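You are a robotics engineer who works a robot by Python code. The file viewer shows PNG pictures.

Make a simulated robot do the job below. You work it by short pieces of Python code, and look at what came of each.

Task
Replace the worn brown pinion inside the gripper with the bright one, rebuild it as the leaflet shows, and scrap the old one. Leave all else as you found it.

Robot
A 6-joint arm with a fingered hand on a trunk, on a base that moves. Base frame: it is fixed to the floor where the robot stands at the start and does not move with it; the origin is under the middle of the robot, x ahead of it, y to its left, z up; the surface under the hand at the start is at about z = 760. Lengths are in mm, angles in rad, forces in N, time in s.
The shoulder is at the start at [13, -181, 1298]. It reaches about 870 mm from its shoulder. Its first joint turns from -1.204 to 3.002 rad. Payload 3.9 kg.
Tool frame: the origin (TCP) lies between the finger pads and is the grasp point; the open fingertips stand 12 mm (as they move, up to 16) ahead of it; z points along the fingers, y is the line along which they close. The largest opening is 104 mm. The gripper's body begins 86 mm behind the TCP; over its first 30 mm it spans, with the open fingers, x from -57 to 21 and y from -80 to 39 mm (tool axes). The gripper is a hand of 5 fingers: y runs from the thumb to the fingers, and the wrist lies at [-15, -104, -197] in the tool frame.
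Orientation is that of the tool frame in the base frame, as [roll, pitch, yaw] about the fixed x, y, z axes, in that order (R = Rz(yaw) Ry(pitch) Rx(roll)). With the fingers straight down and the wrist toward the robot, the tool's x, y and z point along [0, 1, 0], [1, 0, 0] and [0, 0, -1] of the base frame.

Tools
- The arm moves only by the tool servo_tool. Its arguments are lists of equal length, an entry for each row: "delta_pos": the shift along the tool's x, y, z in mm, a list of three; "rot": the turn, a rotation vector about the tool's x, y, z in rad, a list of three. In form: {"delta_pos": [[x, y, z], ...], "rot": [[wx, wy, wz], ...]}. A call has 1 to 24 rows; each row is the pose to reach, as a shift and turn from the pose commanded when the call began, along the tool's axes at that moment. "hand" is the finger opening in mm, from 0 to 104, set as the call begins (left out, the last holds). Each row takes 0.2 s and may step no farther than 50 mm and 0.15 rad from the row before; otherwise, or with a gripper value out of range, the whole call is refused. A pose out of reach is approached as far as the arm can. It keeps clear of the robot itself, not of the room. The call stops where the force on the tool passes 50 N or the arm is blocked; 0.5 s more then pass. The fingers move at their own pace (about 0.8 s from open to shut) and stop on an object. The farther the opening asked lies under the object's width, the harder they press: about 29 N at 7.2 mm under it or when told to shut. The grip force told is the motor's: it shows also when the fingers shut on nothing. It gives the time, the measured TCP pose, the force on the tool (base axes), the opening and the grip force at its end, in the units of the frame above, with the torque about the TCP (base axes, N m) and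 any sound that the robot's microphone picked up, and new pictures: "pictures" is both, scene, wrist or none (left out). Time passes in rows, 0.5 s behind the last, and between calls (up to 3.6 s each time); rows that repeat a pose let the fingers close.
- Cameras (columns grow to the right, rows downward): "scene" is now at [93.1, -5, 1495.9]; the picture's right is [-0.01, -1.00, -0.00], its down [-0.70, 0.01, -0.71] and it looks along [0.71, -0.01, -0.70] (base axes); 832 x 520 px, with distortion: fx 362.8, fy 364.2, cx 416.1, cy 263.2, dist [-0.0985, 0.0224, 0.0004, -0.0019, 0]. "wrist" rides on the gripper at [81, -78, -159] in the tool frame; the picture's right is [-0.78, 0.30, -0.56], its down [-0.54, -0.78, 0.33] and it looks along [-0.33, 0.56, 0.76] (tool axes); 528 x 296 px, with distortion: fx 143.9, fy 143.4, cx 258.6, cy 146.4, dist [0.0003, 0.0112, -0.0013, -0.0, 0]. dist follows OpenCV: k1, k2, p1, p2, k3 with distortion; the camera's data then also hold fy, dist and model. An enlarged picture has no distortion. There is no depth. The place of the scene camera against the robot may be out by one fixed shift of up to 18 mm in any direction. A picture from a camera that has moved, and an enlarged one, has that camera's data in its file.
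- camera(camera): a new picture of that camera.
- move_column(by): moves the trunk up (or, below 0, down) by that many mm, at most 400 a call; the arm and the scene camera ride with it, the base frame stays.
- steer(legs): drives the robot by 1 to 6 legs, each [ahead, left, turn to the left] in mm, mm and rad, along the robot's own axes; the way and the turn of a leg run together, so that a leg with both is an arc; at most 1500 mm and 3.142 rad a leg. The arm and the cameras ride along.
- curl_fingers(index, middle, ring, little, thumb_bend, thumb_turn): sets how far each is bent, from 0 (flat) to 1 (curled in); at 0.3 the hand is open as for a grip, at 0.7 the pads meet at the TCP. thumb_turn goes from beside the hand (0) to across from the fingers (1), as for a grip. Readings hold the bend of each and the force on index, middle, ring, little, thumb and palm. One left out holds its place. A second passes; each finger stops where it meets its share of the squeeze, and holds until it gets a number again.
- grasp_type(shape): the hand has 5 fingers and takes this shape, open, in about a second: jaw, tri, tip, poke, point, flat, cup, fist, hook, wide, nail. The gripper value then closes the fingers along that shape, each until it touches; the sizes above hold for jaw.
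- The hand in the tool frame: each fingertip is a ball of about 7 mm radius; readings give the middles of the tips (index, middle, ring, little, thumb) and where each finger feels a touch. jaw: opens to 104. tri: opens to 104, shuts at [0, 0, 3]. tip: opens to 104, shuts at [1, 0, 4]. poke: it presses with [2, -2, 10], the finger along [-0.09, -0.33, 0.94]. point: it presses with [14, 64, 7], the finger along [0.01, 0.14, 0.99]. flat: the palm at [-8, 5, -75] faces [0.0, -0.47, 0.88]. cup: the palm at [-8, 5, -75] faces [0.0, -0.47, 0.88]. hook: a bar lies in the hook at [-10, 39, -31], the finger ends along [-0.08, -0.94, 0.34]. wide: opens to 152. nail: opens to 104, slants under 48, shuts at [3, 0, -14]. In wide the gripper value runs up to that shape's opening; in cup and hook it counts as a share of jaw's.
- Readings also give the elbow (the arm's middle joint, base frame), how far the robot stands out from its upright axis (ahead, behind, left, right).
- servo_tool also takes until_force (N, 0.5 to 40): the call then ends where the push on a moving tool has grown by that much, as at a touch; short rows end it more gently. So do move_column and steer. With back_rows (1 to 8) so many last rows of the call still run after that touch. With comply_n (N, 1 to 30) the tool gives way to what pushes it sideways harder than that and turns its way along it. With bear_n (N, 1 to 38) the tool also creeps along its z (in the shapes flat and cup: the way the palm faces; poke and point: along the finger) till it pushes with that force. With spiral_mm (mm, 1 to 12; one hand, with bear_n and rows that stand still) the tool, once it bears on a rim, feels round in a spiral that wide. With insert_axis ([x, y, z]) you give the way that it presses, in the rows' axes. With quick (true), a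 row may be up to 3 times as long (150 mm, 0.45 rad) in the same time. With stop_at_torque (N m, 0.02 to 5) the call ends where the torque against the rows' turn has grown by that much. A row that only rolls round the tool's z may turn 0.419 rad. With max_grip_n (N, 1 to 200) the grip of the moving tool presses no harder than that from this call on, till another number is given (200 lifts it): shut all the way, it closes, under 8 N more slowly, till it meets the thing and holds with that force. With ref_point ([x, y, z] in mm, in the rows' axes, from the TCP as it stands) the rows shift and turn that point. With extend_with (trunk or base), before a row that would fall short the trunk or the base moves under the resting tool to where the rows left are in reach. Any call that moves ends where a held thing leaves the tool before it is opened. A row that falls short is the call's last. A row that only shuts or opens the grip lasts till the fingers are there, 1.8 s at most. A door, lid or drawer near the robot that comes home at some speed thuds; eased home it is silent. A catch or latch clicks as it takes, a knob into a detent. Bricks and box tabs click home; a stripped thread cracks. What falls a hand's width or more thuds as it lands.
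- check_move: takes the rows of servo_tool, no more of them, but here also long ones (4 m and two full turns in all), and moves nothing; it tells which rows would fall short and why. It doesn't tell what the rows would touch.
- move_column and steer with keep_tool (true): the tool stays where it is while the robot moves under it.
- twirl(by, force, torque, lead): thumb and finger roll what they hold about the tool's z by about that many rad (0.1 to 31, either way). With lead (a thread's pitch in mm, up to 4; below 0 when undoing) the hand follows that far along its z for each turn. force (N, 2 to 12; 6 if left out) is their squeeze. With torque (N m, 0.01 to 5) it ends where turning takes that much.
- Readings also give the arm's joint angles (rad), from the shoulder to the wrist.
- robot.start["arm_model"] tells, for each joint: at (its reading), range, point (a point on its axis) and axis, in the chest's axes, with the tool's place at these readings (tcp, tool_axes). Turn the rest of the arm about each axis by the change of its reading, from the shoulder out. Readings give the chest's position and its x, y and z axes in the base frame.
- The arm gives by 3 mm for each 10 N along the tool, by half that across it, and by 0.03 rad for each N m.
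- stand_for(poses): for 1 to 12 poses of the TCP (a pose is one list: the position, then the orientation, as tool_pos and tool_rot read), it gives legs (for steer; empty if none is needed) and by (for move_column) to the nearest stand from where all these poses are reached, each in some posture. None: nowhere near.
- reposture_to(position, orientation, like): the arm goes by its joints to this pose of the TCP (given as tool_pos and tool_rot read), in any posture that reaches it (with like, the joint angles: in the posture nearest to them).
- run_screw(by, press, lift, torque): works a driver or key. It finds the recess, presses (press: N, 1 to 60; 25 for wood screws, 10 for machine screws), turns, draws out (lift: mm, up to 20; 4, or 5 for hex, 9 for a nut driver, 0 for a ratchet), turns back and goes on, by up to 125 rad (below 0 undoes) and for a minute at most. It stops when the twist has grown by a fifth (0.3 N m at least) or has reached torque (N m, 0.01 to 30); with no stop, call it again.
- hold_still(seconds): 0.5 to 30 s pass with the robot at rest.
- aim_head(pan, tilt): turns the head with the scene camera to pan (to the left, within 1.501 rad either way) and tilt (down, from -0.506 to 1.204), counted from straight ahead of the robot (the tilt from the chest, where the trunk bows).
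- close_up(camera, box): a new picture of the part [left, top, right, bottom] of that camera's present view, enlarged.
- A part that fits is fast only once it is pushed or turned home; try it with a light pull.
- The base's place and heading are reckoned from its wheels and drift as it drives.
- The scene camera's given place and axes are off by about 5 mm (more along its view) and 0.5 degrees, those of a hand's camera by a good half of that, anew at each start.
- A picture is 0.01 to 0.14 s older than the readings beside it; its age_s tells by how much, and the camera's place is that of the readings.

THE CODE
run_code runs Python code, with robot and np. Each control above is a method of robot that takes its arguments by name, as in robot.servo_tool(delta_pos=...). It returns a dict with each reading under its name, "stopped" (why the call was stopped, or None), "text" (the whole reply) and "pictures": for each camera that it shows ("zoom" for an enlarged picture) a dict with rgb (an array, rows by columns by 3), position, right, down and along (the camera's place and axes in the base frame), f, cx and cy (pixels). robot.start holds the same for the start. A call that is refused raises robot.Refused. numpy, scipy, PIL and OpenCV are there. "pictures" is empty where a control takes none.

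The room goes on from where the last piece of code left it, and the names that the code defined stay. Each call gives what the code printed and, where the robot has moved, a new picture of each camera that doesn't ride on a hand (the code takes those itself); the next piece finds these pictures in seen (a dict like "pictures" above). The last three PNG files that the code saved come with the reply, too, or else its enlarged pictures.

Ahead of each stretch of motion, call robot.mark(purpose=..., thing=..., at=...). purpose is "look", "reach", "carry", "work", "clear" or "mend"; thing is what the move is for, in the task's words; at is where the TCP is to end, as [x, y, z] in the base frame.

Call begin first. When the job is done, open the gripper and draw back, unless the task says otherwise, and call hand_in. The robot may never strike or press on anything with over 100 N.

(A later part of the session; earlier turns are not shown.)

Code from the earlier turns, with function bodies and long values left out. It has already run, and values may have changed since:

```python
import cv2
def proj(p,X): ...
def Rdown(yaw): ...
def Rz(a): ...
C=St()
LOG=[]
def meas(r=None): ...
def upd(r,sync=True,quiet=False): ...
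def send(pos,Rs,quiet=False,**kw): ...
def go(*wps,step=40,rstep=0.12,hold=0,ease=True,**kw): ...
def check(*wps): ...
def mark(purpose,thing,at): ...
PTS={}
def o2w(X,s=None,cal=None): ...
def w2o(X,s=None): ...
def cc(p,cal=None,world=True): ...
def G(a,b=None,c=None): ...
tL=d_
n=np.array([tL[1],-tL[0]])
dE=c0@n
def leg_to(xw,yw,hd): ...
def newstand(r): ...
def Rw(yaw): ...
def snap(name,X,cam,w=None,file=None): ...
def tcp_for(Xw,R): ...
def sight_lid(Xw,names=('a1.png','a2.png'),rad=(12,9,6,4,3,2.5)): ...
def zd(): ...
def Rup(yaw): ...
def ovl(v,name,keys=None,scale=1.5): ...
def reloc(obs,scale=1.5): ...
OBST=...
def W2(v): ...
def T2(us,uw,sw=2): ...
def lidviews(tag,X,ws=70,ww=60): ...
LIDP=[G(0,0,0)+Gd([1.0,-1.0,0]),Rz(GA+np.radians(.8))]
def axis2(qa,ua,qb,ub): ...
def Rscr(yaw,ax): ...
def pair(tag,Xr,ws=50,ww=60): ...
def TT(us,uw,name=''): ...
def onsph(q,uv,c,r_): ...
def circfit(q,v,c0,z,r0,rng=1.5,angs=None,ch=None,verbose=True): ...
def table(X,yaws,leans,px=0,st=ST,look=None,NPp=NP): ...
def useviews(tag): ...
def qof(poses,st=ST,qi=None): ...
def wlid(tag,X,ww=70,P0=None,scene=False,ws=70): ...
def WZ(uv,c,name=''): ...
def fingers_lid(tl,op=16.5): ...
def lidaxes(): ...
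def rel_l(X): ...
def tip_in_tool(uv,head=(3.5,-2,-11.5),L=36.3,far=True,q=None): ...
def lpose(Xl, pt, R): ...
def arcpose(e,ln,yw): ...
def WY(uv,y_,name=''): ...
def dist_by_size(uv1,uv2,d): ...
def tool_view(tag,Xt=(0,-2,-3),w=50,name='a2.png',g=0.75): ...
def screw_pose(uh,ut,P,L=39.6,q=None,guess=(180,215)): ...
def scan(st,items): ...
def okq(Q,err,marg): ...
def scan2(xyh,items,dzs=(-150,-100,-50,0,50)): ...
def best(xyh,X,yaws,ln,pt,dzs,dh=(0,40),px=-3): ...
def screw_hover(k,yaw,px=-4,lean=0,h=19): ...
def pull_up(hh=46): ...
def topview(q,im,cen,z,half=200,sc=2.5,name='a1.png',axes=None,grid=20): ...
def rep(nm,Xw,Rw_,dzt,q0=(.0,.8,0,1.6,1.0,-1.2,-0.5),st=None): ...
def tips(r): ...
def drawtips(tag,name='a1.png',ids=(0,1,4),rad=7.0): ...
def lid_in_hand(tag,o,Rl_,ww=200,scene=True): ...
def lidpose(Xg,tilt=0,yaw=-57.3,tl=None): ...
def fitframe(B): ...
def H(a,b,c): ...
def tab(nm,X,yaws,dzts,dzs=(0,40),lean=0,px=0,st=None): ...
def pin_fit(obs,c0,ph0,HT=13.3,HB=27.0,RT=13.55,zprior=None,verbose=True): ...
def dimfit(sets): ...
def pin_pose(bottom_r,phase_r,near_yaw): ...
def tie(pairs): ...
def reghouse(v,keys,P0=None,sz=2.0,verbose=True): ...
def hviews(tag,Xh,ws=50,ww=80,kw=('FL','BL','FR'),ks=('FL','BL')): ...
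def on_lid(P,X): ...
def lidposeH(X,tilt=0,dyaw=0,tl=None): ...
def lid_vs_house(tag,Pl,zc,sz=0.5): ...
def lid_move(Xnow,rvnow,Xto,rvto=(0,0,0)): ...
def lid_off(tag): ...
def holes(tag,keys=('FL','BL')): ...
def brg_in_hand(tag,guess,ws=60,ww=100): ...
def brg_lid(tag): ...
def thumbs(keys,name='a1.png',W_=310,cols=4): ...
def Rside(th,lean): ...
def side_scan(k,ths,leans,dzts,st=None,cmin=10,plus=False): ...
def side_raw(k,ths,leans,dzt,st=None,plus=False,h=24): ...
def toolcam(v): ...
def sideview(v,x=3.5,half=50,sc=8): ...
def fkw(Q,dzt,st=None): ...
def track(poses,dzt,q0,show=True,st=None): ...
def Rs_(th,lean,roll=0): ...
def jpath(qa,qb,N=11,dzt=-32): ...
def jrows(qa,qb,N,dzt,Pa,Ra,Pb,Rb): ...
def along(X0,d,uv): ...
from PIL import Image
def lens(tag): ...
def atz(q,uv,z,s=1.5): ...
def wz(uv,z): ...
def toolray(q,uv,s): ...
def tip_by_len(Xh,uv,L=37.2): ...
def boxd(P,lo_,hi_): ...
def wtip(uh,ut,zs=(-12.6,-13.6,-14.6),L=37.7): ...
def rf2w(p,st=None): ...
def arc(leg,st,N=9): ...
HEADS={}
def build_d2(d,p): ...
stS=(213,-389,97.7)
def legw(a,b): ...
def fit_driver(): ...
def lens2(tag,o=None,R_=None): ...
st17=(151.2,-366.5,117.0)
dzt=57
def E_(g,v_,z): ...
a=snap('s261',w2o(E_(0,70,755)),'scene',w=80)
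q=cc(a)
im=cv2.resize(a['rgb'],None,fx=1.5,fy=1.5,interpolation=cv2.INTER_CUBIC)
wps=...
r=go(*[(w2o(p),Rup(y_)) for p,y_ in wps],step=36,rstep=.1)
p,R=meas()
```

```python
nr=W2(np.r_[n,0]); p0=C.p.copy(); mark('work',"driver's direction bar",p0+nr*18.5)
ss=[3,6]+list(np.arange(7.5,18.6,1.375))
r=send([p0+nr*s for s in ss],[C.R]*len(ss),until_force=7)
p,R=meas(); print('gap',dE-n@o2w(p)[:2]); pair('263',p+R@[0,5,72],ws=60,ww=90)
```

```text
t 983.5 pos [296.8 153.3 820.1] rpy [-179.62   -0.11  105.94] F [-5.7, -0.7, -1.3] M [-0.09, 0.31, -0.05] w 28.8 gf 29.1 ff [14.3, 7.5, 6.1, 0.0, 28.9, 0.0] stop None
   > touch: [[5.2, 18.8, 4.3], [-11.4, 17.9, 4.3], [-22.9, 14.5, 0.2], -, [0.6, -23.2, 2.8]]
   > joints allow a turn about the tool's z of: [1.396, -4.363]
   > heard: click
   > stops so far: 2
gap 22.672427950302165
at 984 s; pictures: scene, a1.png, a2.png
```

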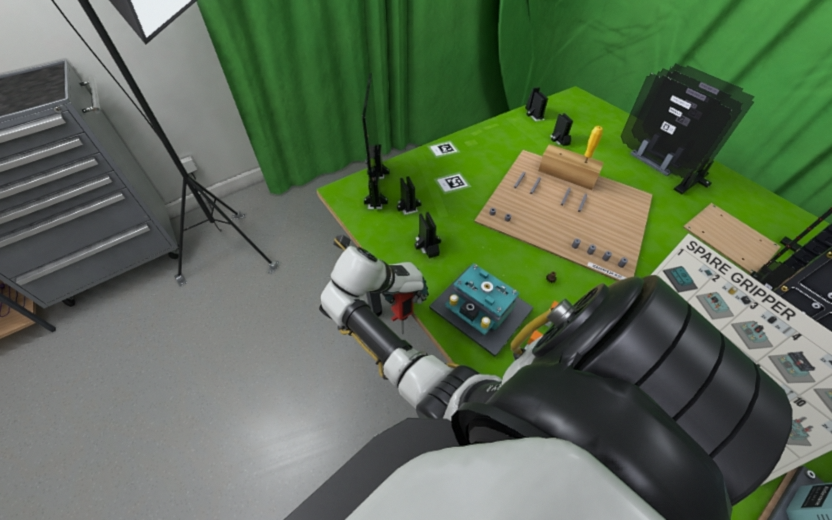

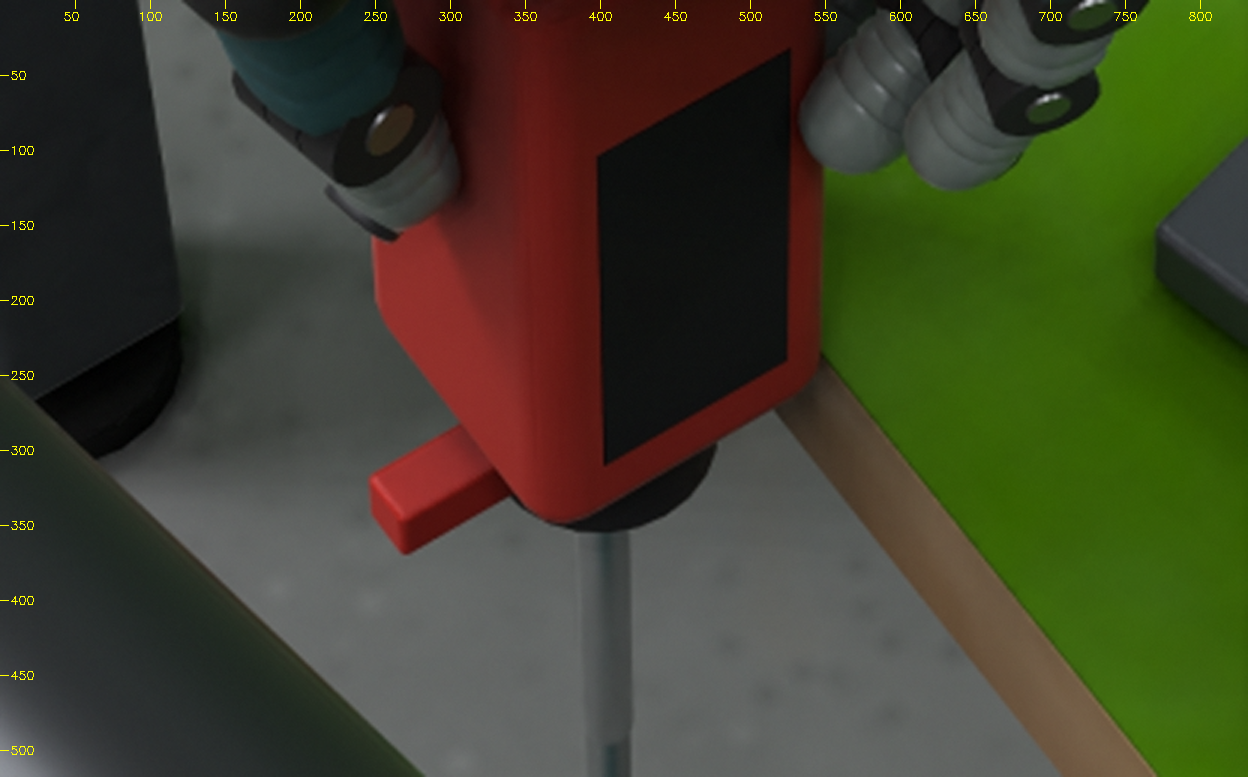

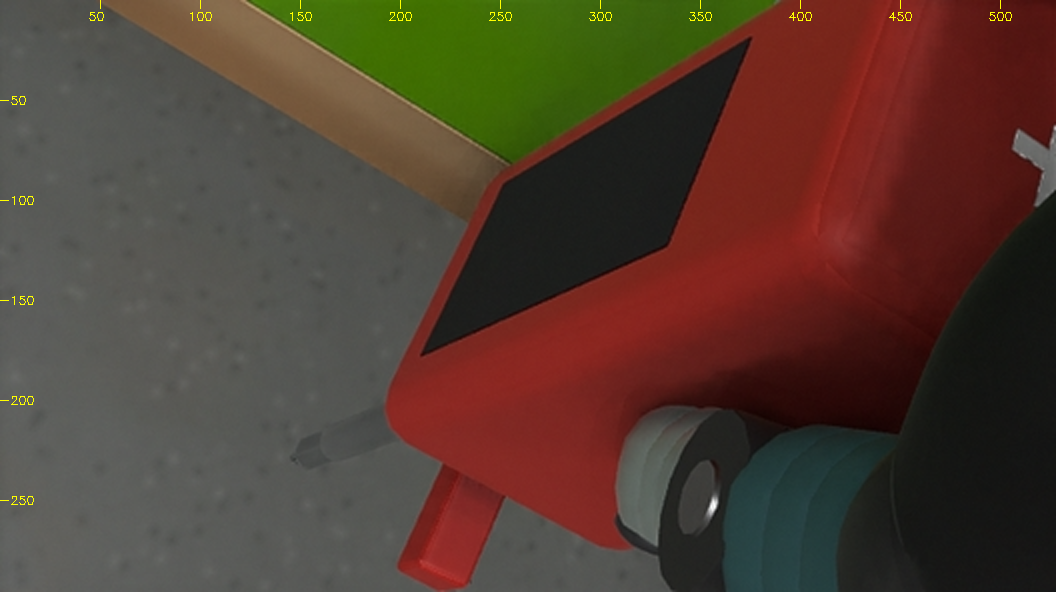

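```python
XS=np.array([452,158,1066.]); rp=Rz(np.radians(-stS[2]))@(XS-[stS[0],stS[1],0]); XW=rf2w(rp,st17); yW=238+st17[2]-stS[2]; print(rp,XW,yW)
wps=[(E_(42,70,821),110),(E_(52,80,880),122),(E_(58,105,960),165),(E_(60,135,1030),220),(XW,yW)]
track([(p,Rdown(y_)) for p,y_ in wps],57,C.r['joint angles'],st=st17)
t=check(*[(w2o(p),Rw(y_)) for p,y_ in wps])
for s in arc(legw(st17,stS),st17,5): print(np.round(s,0),'gap %.0f'%(dE-n@np.array(s[:2])),'hand',rf2w(rp,s).round(0))
```

```text
[ 510.05 -310.14 1066.  ] [ 195.98  228.75 1066.  ] 257.3
[254. 158. 821.] [ 0.23 -0.02  1.26 -0.66 -1.57  1.73] err 0.0 s103 low 829 {}
[241. 165. 880.] [ 0.21 -0.04  1.48 -0.68 -1.61  1.44] err 0.0 s110 low 888 {}
[228. 187. 960.] [ 0.16  0.07  1.86 -0.34 -1.51  0.67] err 0.0 s92 low 968 {}
[ 216.  214. 1030.] [ 0.25  0.5   1.97  0.6  -1.51  0.  ] err 0.0 s70 low 1038 {}
[ 196.  229. 1066.] [ 0.51  0.55  1.74  1.05 -1.7  -0.6 ] err 0.0 s79 low 1074 {}
every row is in reach
[ 151. -366.  117.] gap 305 hand [ 196.  229. 1066.]
[ 167. -370.  112.] gap 291 hand [ 262.  219. 1066.]
[ 183. -375.  107.] gap 278 hand [ 327.  204. 1066.]
[ 198. -381.  103.] gap 265 hand [ 390.  184. 1066.]
[ 213. -389.   98.] gap 254 hand [ 452.  158. 1066.]
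at 984 s; pictures: scene
```

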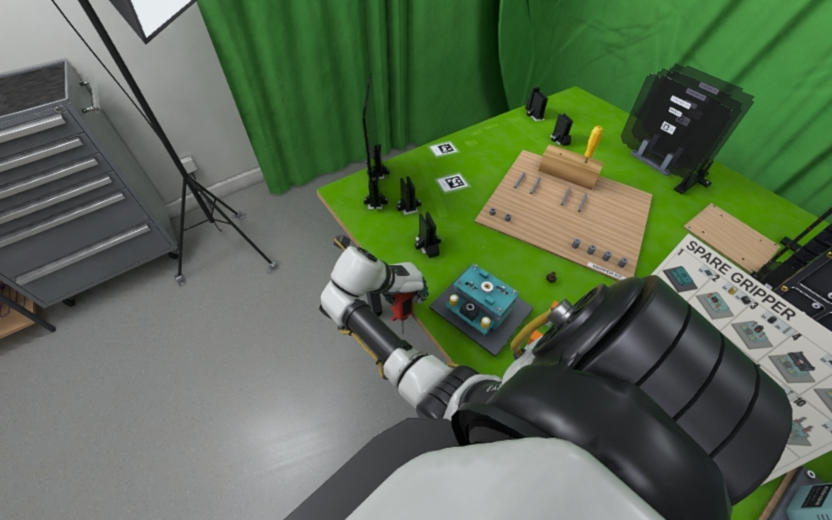

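```python
mark('carry','red electric screwdriver to the first screw',w2o(XS))
r=go(*[(w2o(p),Rw(y_)) for p,y_ in wps],step=40,rstep=.135); print(r['joint angles'])
if not r['stopped']:
    r=robot.steer(legs=[leg_to(*stS)]); upd(r); newstand(r)
    r=robot.aim_head(pan=-0.68,tilt=0.85); upd(r,sync=False,quiet=True)
    a=snap('s264a',w2o(PTS['t1']*.5+PTS['t3']*.5),'scene',w=70); ovl(a,'a1.png',keys=['t1','t2','t3','t4'])
    b=snap('s264b',w2o(H(0,0,0)),'scene',w=100); ovl(b,'a2.png',keys=['brg'])
```

```text
t 988.3 pos [ 227.1  224.5 1065.2] rpy [ 179.91   -0.17 -106.8 ] F [0.1, 0.0, -3.8] M [0.0, 0.04, 0.01] w 29.0 gf 29.3 ff [15.9, 8.9, 5.4, 0.1, 26.6, 0.1] stop None
   > touch: [[5.7, 19.2, 4.1], [-10.7, 18.4, 3.4], [-22.9, 16.4, -0.3], -, [0.6, -22.7, 2.4]]
   > joints allow a turn about the tool's z of: [2.443, -0.524]
   > stops so far: 2
[0.515, 0.557, 0.0, 1.731, 1.051, -1.71, -0.595]
t 990.2 pos [ 480.4  133.1 1065. ] rpy [ 179.97   -0.17 -126.28] F [1.2, -0.4, -3.0] M [-0.01, 0.02, 0.0] w 29.0 gf 29.1 ff [15.7, 9.6, 6.7, 0.0, 28.0, 0.1] stop None
   > touch: [[4.7, 19.3, 3.5], [-10.8, 19.8, 4.5], [-23.5, 16.3, 0.2], -, [0.4, -22.6, 3.2]]
   > stops so far: 2
stand 18 (195.2, -393.4, 1.637) [14.76  5.45  0.07]
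at 991 s; pictures: scene, a1.png, a2.png
```

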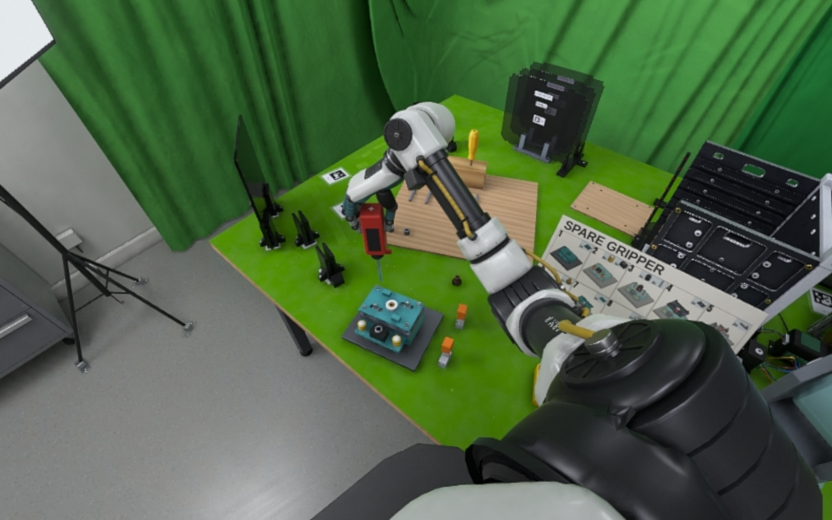

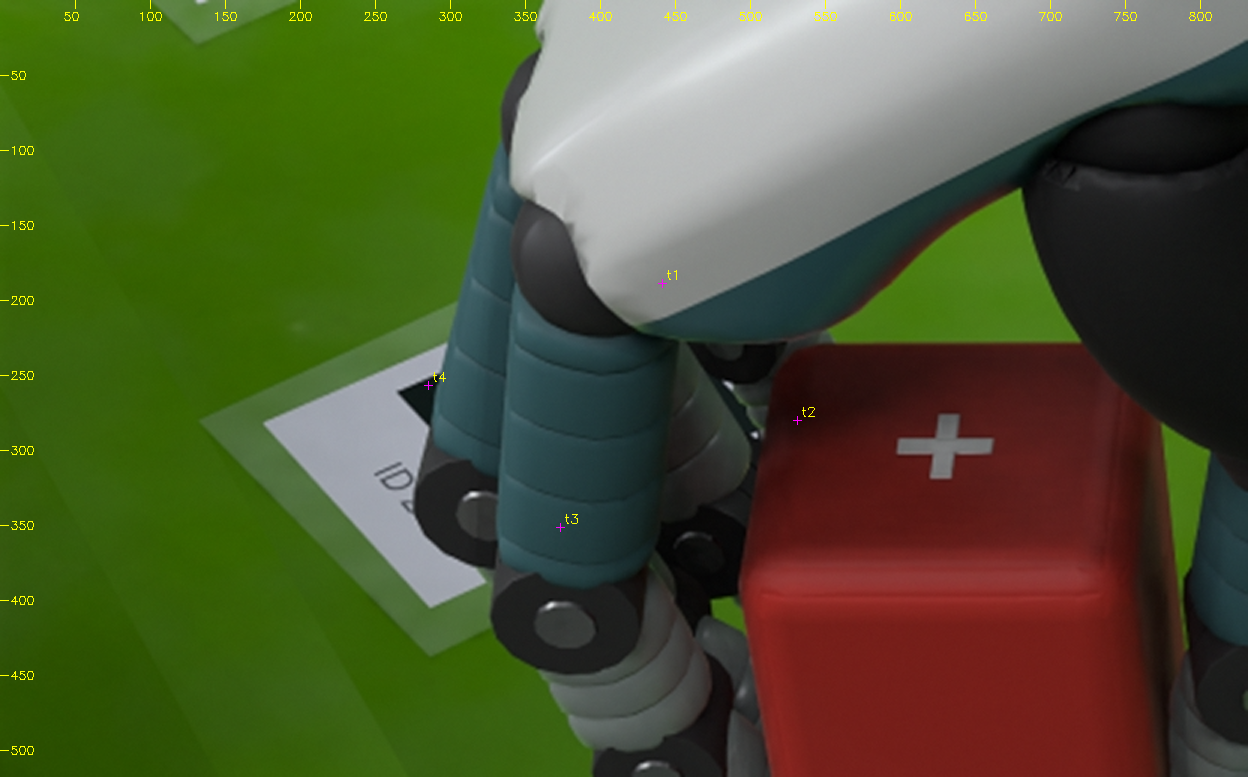

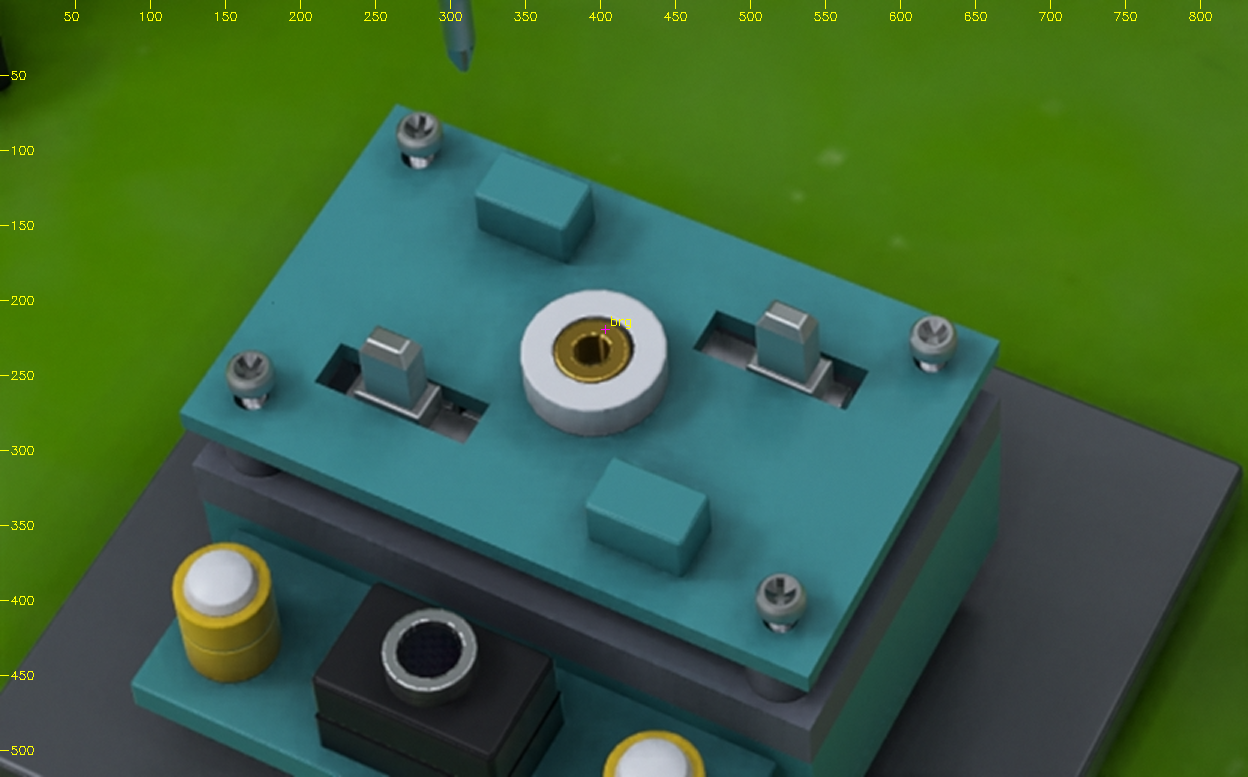

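```python
reloc({'s264a':{'t4':(397,391),'p4':(263,423),'p3':(430,608)},'s264b':{tuple(H(0,0,8.7)):(594,350),tuple(H(-65.4,40.25,0)):(397,104),tuple(H(65.4,40.25,0)):(999,342),tuple(H(65.4,-40.25,0)):(808,679),tuple(H(-65.4,-40.25,0)):(181,413)}})
d=fit_driver()
print(LIDP); print(C.brg)
```

```text
stand 18 change [ 2.22  0.67 -3.84] rms mm 0.43 world [ 212.18 -387.29] 97.68236923841827 gap 254.098243946327
n [200, 150, 75] med 0.23 tx=465.93(1.87) ty=158.30(2.08) tz=886.61(2.00) rx=0.48(0.36) ry=-0.49(0.17) dyaw=57.62(0.39)
TIP [ -4.53  -4.44 179.18] TOP [ -1.22  -4.17 -46.29] twist -0.0
[array([466.  , 111.7 , 852.33]), array([[ 0.52,  0.85,  0.  ],
       [-0.85,  0.52,  0.  ],
       [ 0.  ,  0.  ,  1.  ]])]
False
at 991 s; pictures: a1.png, a2.png
```

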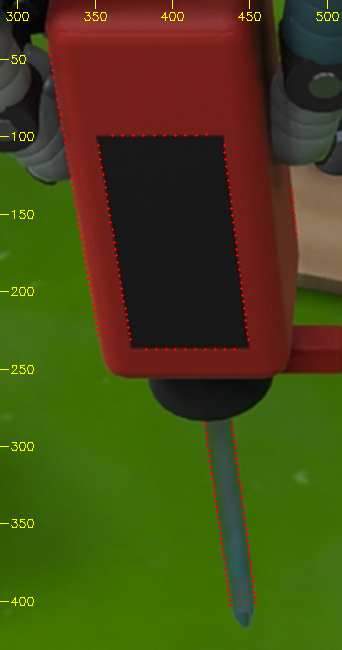

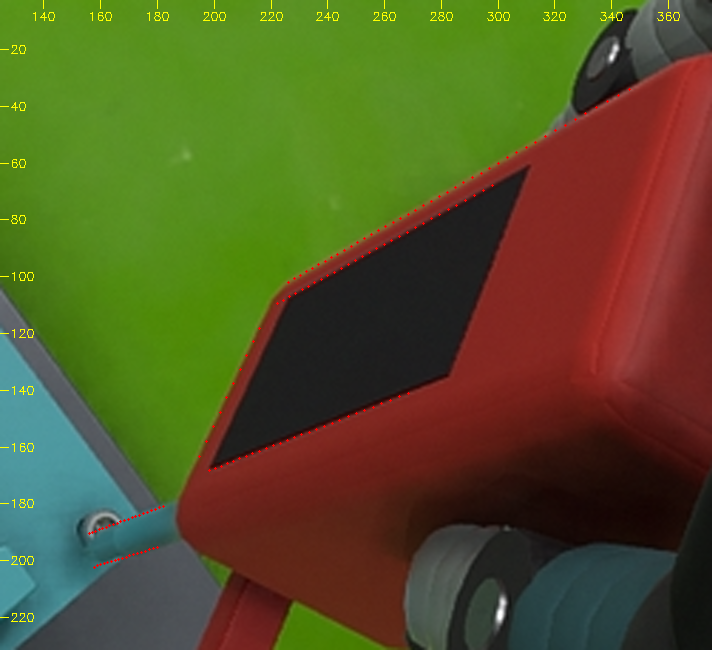

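```python
def over(k,h=7,yaw=238): R=Rup(yaw); return tcp_for(H(*HEADS[k])+[0,0,h],R),R
Pn,Rn=over('BL'); mark('reach','back left screw',Pn)
r=go((Pn+[0,0,8],Rn),(Pn,Rn),step=12)
off=sight_lid(G(*HEADS['BL']))
```

```text
t 992.5 pos [ 477.8  150.8 1048.5] rpy [ 179.97   -0.8  -125.82] F [-0.5, 0.7, -3.4] M [-0.02, 0.02, 0.01] w 29.0 gf 28.6 ff [15.6, 9.7, 6.7, 0.1, 27.8, 0.0] stop None
   > touch: [[5.0, 19.4, 4.2], [-11.3, 19.3, 3.9], [-23.5, 15.3, 0.5], -, [-0.2, -23.5, 3.0]]
   > joints allow a turn about the tool's z of: [2.618, -0.524]
   > stops so far: 2
n [495, 209, 295, 254] med 0.32 tx=461.37(0.21) ty=167.42(0.54) tz=878.13(1.09) rx=-0.73(0.33) ry=0.21(0.13) dyaw=57.20(0.41)
TIP [  1.71  -7.55 170.41] TOP [  1.99  -6.61 -55.09] twist 0.9
tip - target [-2.22 -8.95 17.93] lean -0.7272069374778587 0.2132234847669808
at 993 s; pictures: scene, a1.png
```

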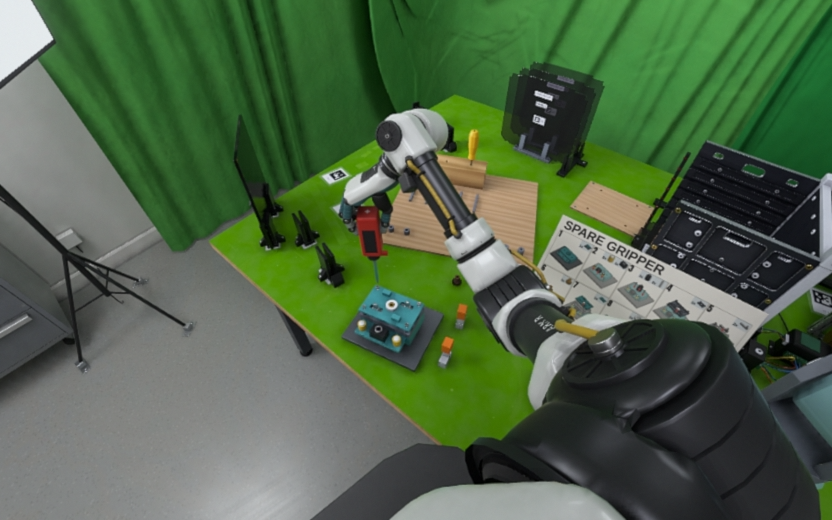

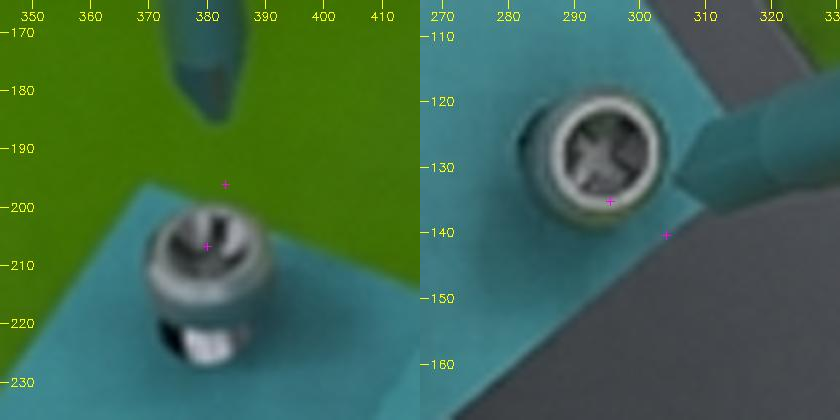

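```python
import inspect
TIP=np.array([-4.53,-4.44,179.18]); TOP=np.array([-1.22,-4.17,-46.29]); TWIST=0.
print(HEADS, C.p, C.R)
```

```text
{'BL': array([-54.79,  32.24,   7.87]), 'BR': array([55.32, 31.87,  7.61]), 'FL': array([-55.23, -29.61,   7.26]), 'FR': array([ 54.85, -29.68,   6.76])} [ 479.17  151.13 1046.4 ] [[-0.59 -0.81 -0.01]
 [-0.81  0.59 -0.01]
 [ 0.01  0.   -1.  ]]
at 993 s; pictures: none, as the robot has not moved
```

```python
lidviews('265',H(*HEADS['BL'])+[0,0,4],ws=45,ww=30)
print(C.tl)
```

```text
n [611] med 0.30 x=464.63(0.06) y=111.32(0.08) z=852.32(0.05) yaw=-57.64(0.08)
n [528] med 0.13 x=458.62(0.11) y=110.31(0.11) z=852.72(0.65) yaw=-57.69(0.15)
(array([-56.28,  32.46, 195.55]), array([[ 0.43, -0.9 ,  0.01],
       [-0.9 , -0.43, -0.01],
       [ 0.01, -0.  , -1.  ]]))
at 993 s; pictures: a1.png, a2.png
```

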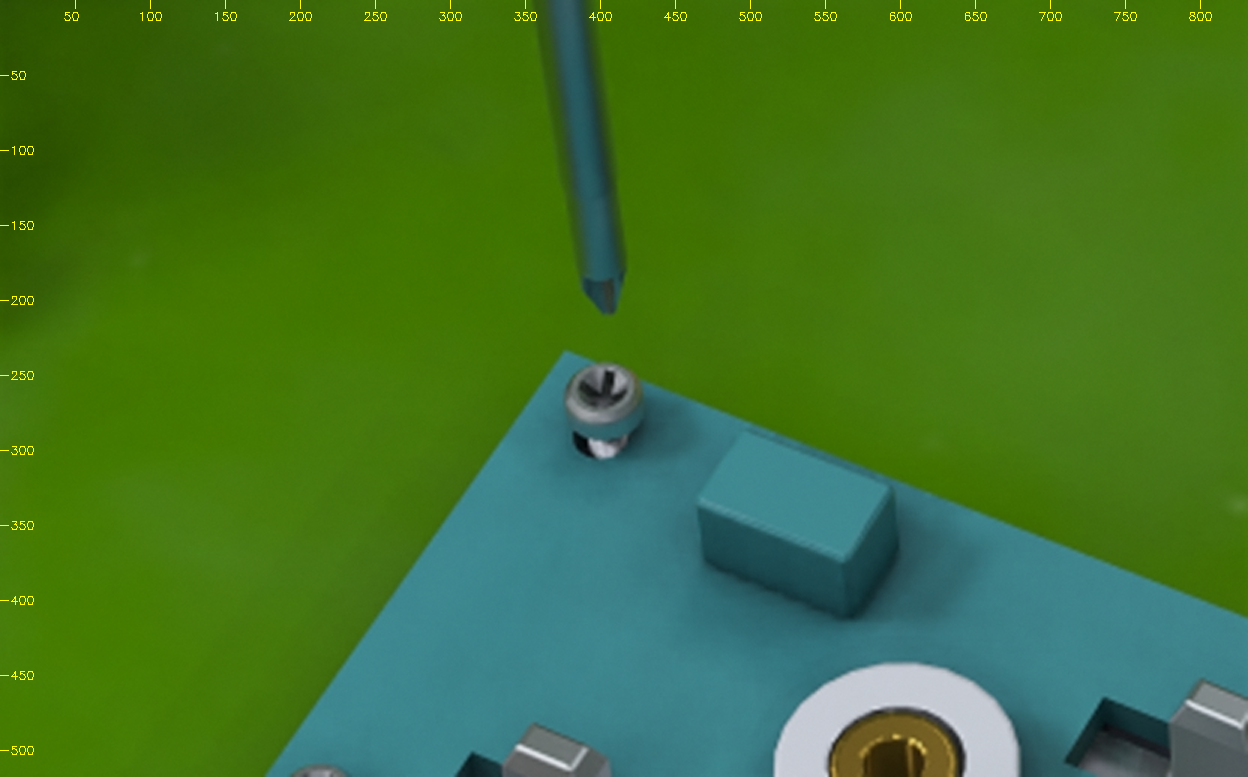

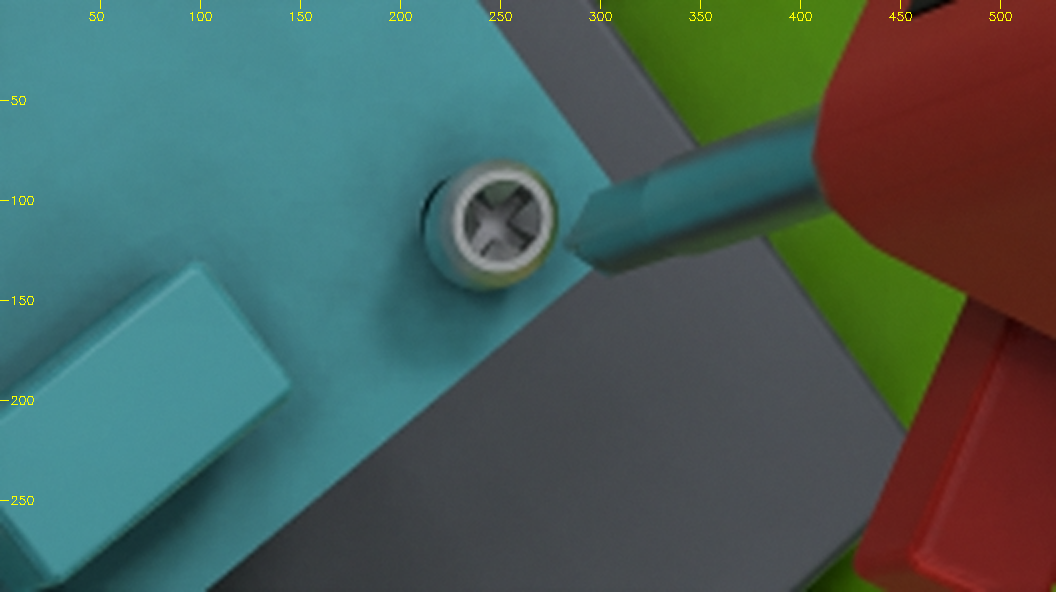

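```python
tp=T2((608,313),(568,243)); hd=T2((605,384),(502,220)); print(tp-hd)
print('model tip in lid', C.tl[0]+C.tl[1]@TIP)
p,R=meas(); print(p,C.p, R@zd(), C.tl[1]@zd())
```

```text
lid [-55.   35.9  16.9] tool [ -4.7  -2.4 178.6] err 0.0
lid [-54.8  32.6   7.8] tool [ -1.7  -1.2 187.8] err 0.2
[-0.27  3.25  9.15]
model tip in lid [-53.13  36.61  16.34]
[ 477.8  150.8 1048.5] [ 479.17  151.13 1046.4 ] [ 0.  0. -1.] [ 0.  0. -1.]
at 993 s; pictures: none, as the robot has not moved
```

```python
corr=lidaxes()@np.array([0.1,-3.6,-5.2]); mark('reach','back-left screw',C.p+corr)
go((C.p+corr,),step=4,hold=1)
lidviews('266',H(*HEADS['BL'])+[0,0,2],ws=30,ww=25)
print('model tip', C.tl[0]+C.tl[1]@np.array([-4.7,-2.4,178.6]))
```

```text
t 994.2 pos [ 475.3  150.4 1043.1] rpy [ 179.91   -0.69 -125.82] F [1.1, 0.0, -3.2] M [-0.03, -0.02, -0.03] w 29.0 gf 29.1 ff [15.6, 9.7, 6.6, 0.1, 27.8, 0.0] stop None
   > touch: [[4.8, 18.3, 4.1], [-11.3, 19.2, 4.0], [-22.4, 15.8, 1.3], -, [0.2, -22.9, 2.4]]
   > joints allow a turn about the tool's z of: [2.618, -0.524]
   > stops so far: 2
n [611] med 0.30 x=464.53(0.06) y=111.41(0.08) z=852.32(0.05) yaw=-57.64(0.08)
n [607] med 0.19 x=459.57(0.10) y=109.53(0.11) z=852.61(0.62) yaw=-57.66(0.14)
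model tip [-55.74  32.69  11.47]
at 994 s; pictures: scene, a1.png, a2.png
```

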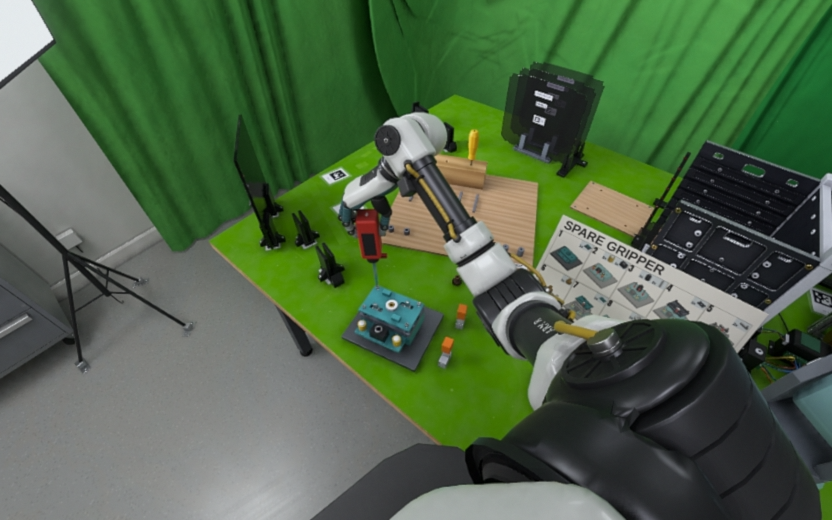

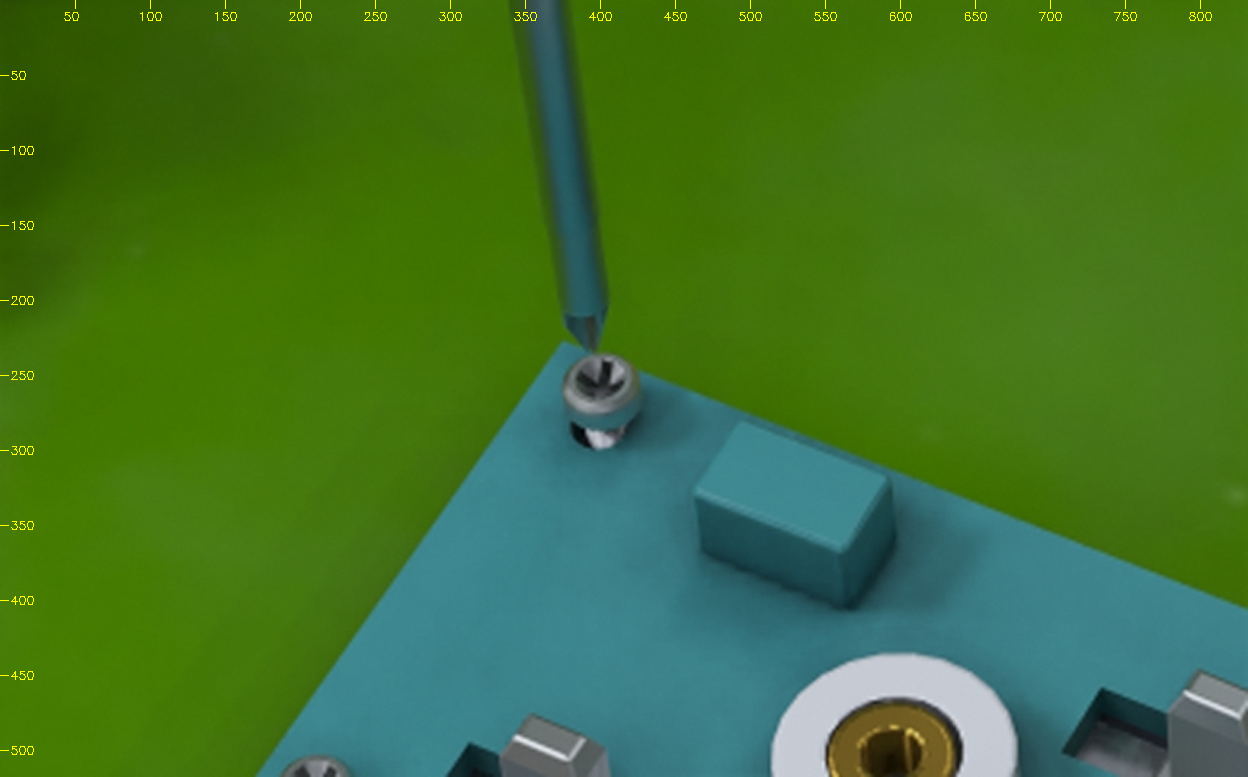

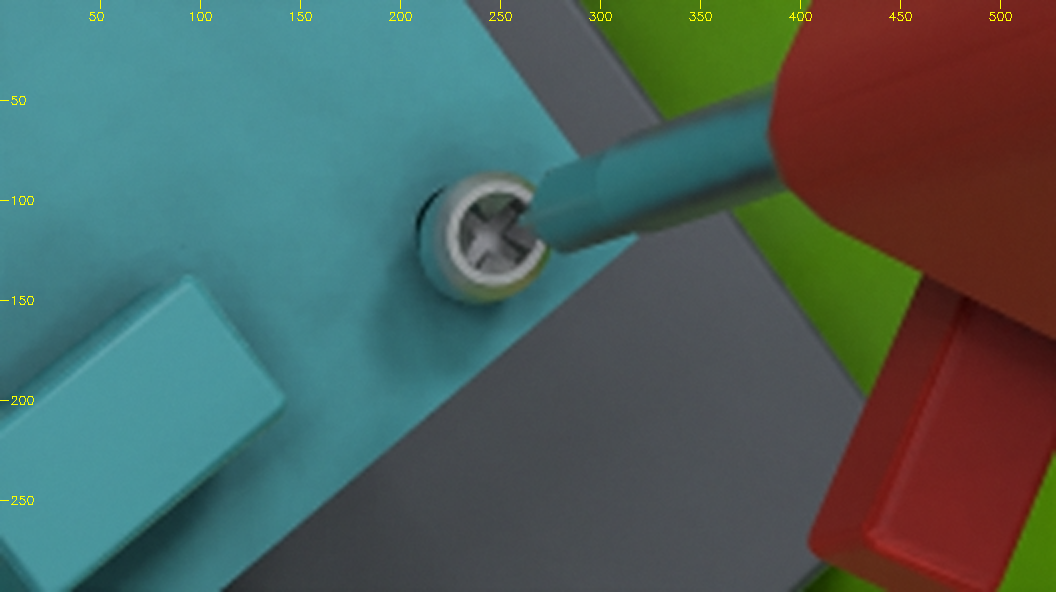

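```python
tp=T2((593,352),(522,221)); hd=T2((602,375),(497,232)); print(tp-hd)
for i in range(len(LOG)-1,0,-1):
    pass
import re
idx=[i for i,r in enumerate(LOG) if 'sound' in r and r.get('sound')]
for i in idx[-14:]: print(i,LOG[i].get('time'),LOG[i].get('sound'))
print(LOG[-1].keys())
```

```text
lid [-55.5  32.7  11.4] tool [ -4.6  -2.6 178.6] err 0.1
lid [-54.7  32.6   7.7] tool [ -4.2  -3.3 182.4] err 0.2
[-0.78  0.07  3.75]
dict_keys(['stopped', 'text', 'time_s', 'tool_pos', 'tool_rot', 'force', 'moment', 'grip_width', 'grasp_force', 'shape', 'bend', 'finger forces', 'fingertips', 'touch', 'joint angles', 'elbow', "joints allow a turn about the tool's z of", 'trunk travel left (down, up)', 'robot x, y, heading', 'stands out', 'chest position', 'chest axes', 'head pan, tilt', 'stops so far'])
at 994 s; pictures: none, as the robot has not moved
```

```python
TIP=np.array([-4.6,-2.6,178.6])
print(zd())
corr=lidaxes()@np.array([0.7,-0.6,-0.5]); mark('work','back-left screw',C.p+corr+[0,0,-9])
r=go((C.p+corr,),hold=15,bear_n=14,insert_axis=zd().tolist())
print(r['text'])
lidviews('267',H(*HEADS['BL'])+[0,0,0],ws=30,ww=25)
```

```text
[-0.02  0.01  1.  ]
t 997.7 pos [ 474.3  149.8 1030.4] rpy [ 179.79   -0.29 -125.71] F [-0.1, -0.6, 9.5] M [-0.04, -0.07, -0.01] w 29.6 gf 28.7 ff [16.6, 9.8, 4.1, 0.0, 28.4, 0.0] stop None
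   > mean force: [0.27, -0.04, 9.12]
   > touch: [[6.9, 18.8, 3.9], [-11.5, 19.0, 3.9], [-22.3, 15.8, -0.8], -, [0.1, -23.0, 2.5]]
   > joints allow a turn about the tool's z of: [2.618, -0.698]
   > stops so far: 2
time_s: 997.7
tool_pos: [474.3, 149.8, 1030.4]
tool_rot: [3.138, -0.005, -2.194]
force: [-0.1, -0.6, 9.5]
mean force: [0.27, -0.04, 9.12]
moment: [-0.04, -0.07, -0.01]
grip_width: 29.6
grasp_force: 28.7
shape: jaw
bend: [0.58, 0.58, 0.63, 0.63, 0.55, 1.0]
finger forces: [16.6, 9.8, 4.1, 0.0, 28.4, 0.0]
fingertips: [[7.4, 22.7, 4.4], [-11.1, 22.9, 4.2], [-26.6, 17.1, -0.1], [-43.4, 19.6, -11.9], [-0.2, -27.2, 3.2]]
touch: [[6.9, 18.8, 3.9], [-11.5, 19.0, 3.9], [-22.3, 15.8, -0.8], -, [0.1, -23.0, 2.5]]
joint angles: [0.529, 0.485, 0.0, 1.606, 0.976, -1.665, -0.703]
elbow: [520.8, -190.0, 1114.9]
joints allow a turn about the tool's z of: [2.618, -0.698]
trunk travel left (down, up): [-456.0, 1.0]
robot x, y, heading: [195.2, -393.4, 1.637]
stands out: [594.0, 303.0, 284.0, 450.0]
chest position: [201.6, -425.2, 1352.4]
chest axes: [[-0.0629, 0.998, -0.0001], [-0.998, -0.0629, 0.0025], [0.0025, 0.0003, 1.0]]
head pan, tilt: [-0.679, 0.85]
stops so far: 2
n [613] med 0.32 x=464.61(0.07) y=111.37(0.08) z=852.32(0.05) yaw=-57.65(0.09)
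n [612] med 0.20 x=459.65(0.10) y=110.52(0.10) z=852.63(0.59) yaw=-57.64(0.13)
at 1003 s; pictures: scene, a1.png, a2.png
```

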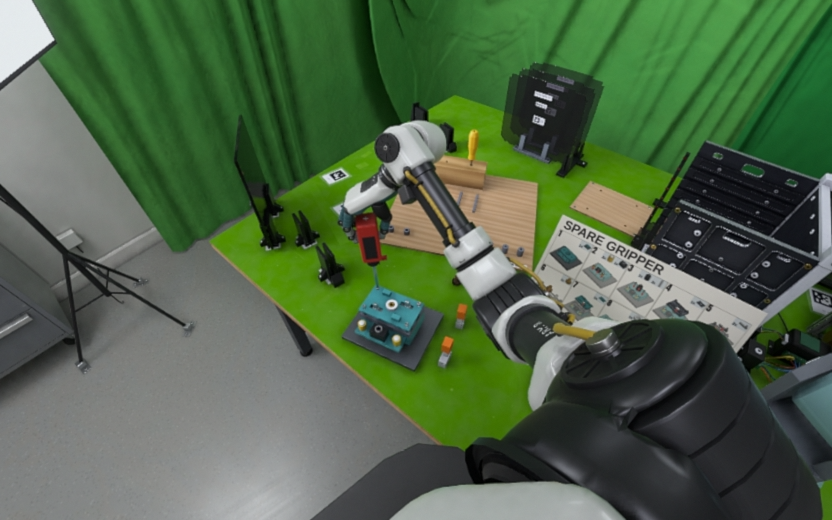

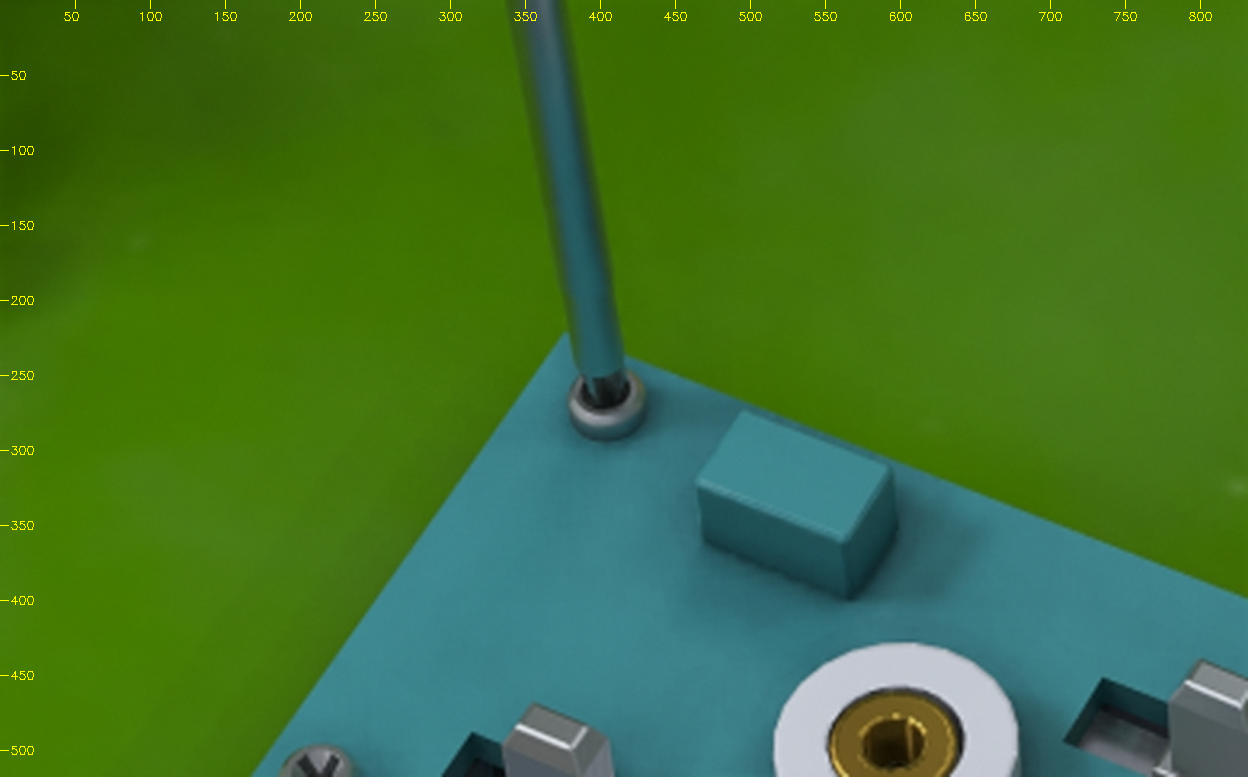

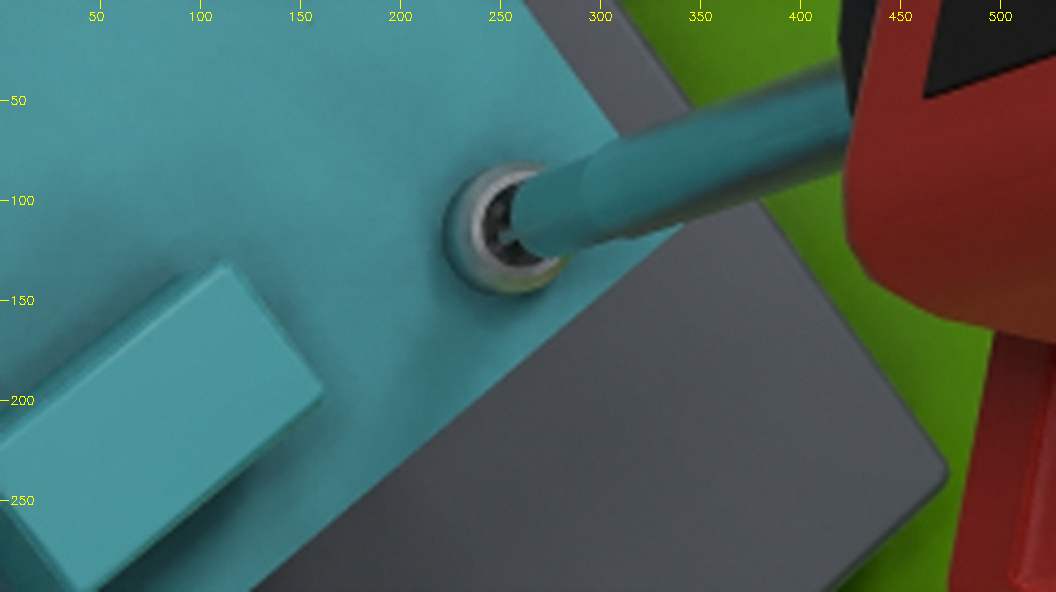

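```python
hd=T2((607,394),(522,226))
T0=(TIP.copy(),TOP.copy(),TWIST)
d=fit_driver(); print(TIP,TOP,TWIST)
r=C.r; print([k for k in LOG[-1].keys()])
```

```text
lid [-55.1  32.5   2.3] tool [ -5.5  -3.8 171.4] err 0.5
n [204, 171, 52] med 0.15 tx=459.59(1.87) ty=173.88(2.04) tz=852.66(1.82) rx=-0.13(0.32) ry=-0.90(0.16) dyaw=67.17(0.38)
TIP [ -4.19  -5.42 177.7 ] TOP [ -1.63  -1.3  -47.75] twist -9.0
[ -4.19  -5.42 177.7 ] [ -1.63  -1.3  -47.75] -8.978114392551898
['stopped', 'text', 'time_s', 'tool_pos', 'tool_rot', 'force', 'mean force', 'moment', 'grip_width', 'grasp_force', 'shape', 'bend', 'finger forces', 'fingertips', 'touch', 'joint angles', 'elbow', "joints allow a turn about the tool's z of", 'trunk travel left (down, up)', 'robot x, y, heading', 'stands out', 'chest position', 'chest axes', 'head pan, tilt', 'stops so far']
at 1008 s; pictures: a1.png, a2.png
```

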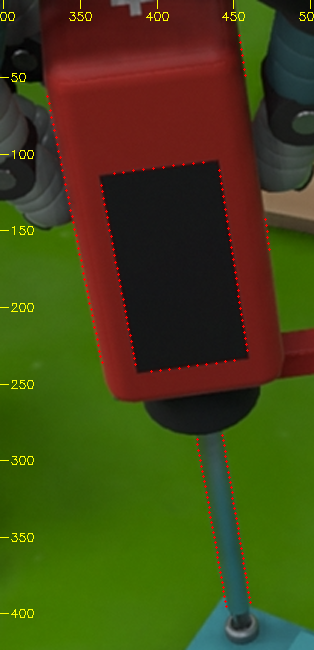

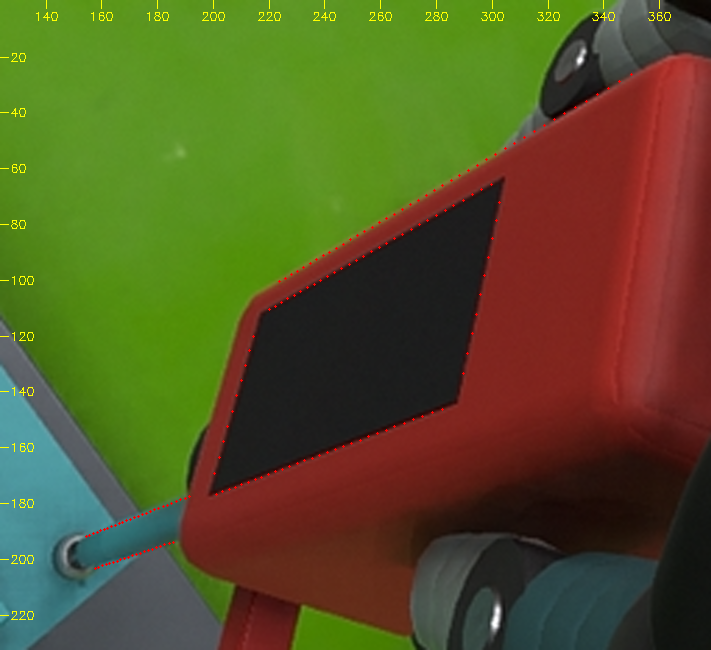

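```python
base=set(LOG[-1].keys())
for i,r in enumerate(LOG):
    ex={k:r[k] for k in r if k not in base}
    if any('sound' in k or 'hear' in k or 'mic' in k for k in ex) : print(i,r.get('time_s'),ex)
print()
for i,r in enumerate(LOG):
    if 'mean force' in r and r['time_s']<330 and r.get('grip_width',0)>25 and r.get('grip_width',0)<34: print(i,r['time_s'],r['tool_pos'],r['mean force'],r['moment'],r['stopped'],r['grip_width'])
```

```text
7 12.1 {'heard': 'pop'}
16 28.4 {'heard': 'pop'}
66 197.9 {'heard': 'click'}
356 983.5 {'heard': 'click'}

11 18.8 [614.5, 29.4, 782.7] [0.25, -0.15, 1.55] [0.03, -0.03, 0.05] None 27.6
15 27.3 [442.0, 137.5, 876.4] [-0.07, 0.05, 0.19] [0.0, -0.04, -0.03] None 28.4
52 142.6 [932.3, 536.9, 948.6] [0.15, 0.08, 0.05] [0.01, 0.02, 0.02] None 30.1
at 1008 s; pictures: none, as the robot has not moved
```

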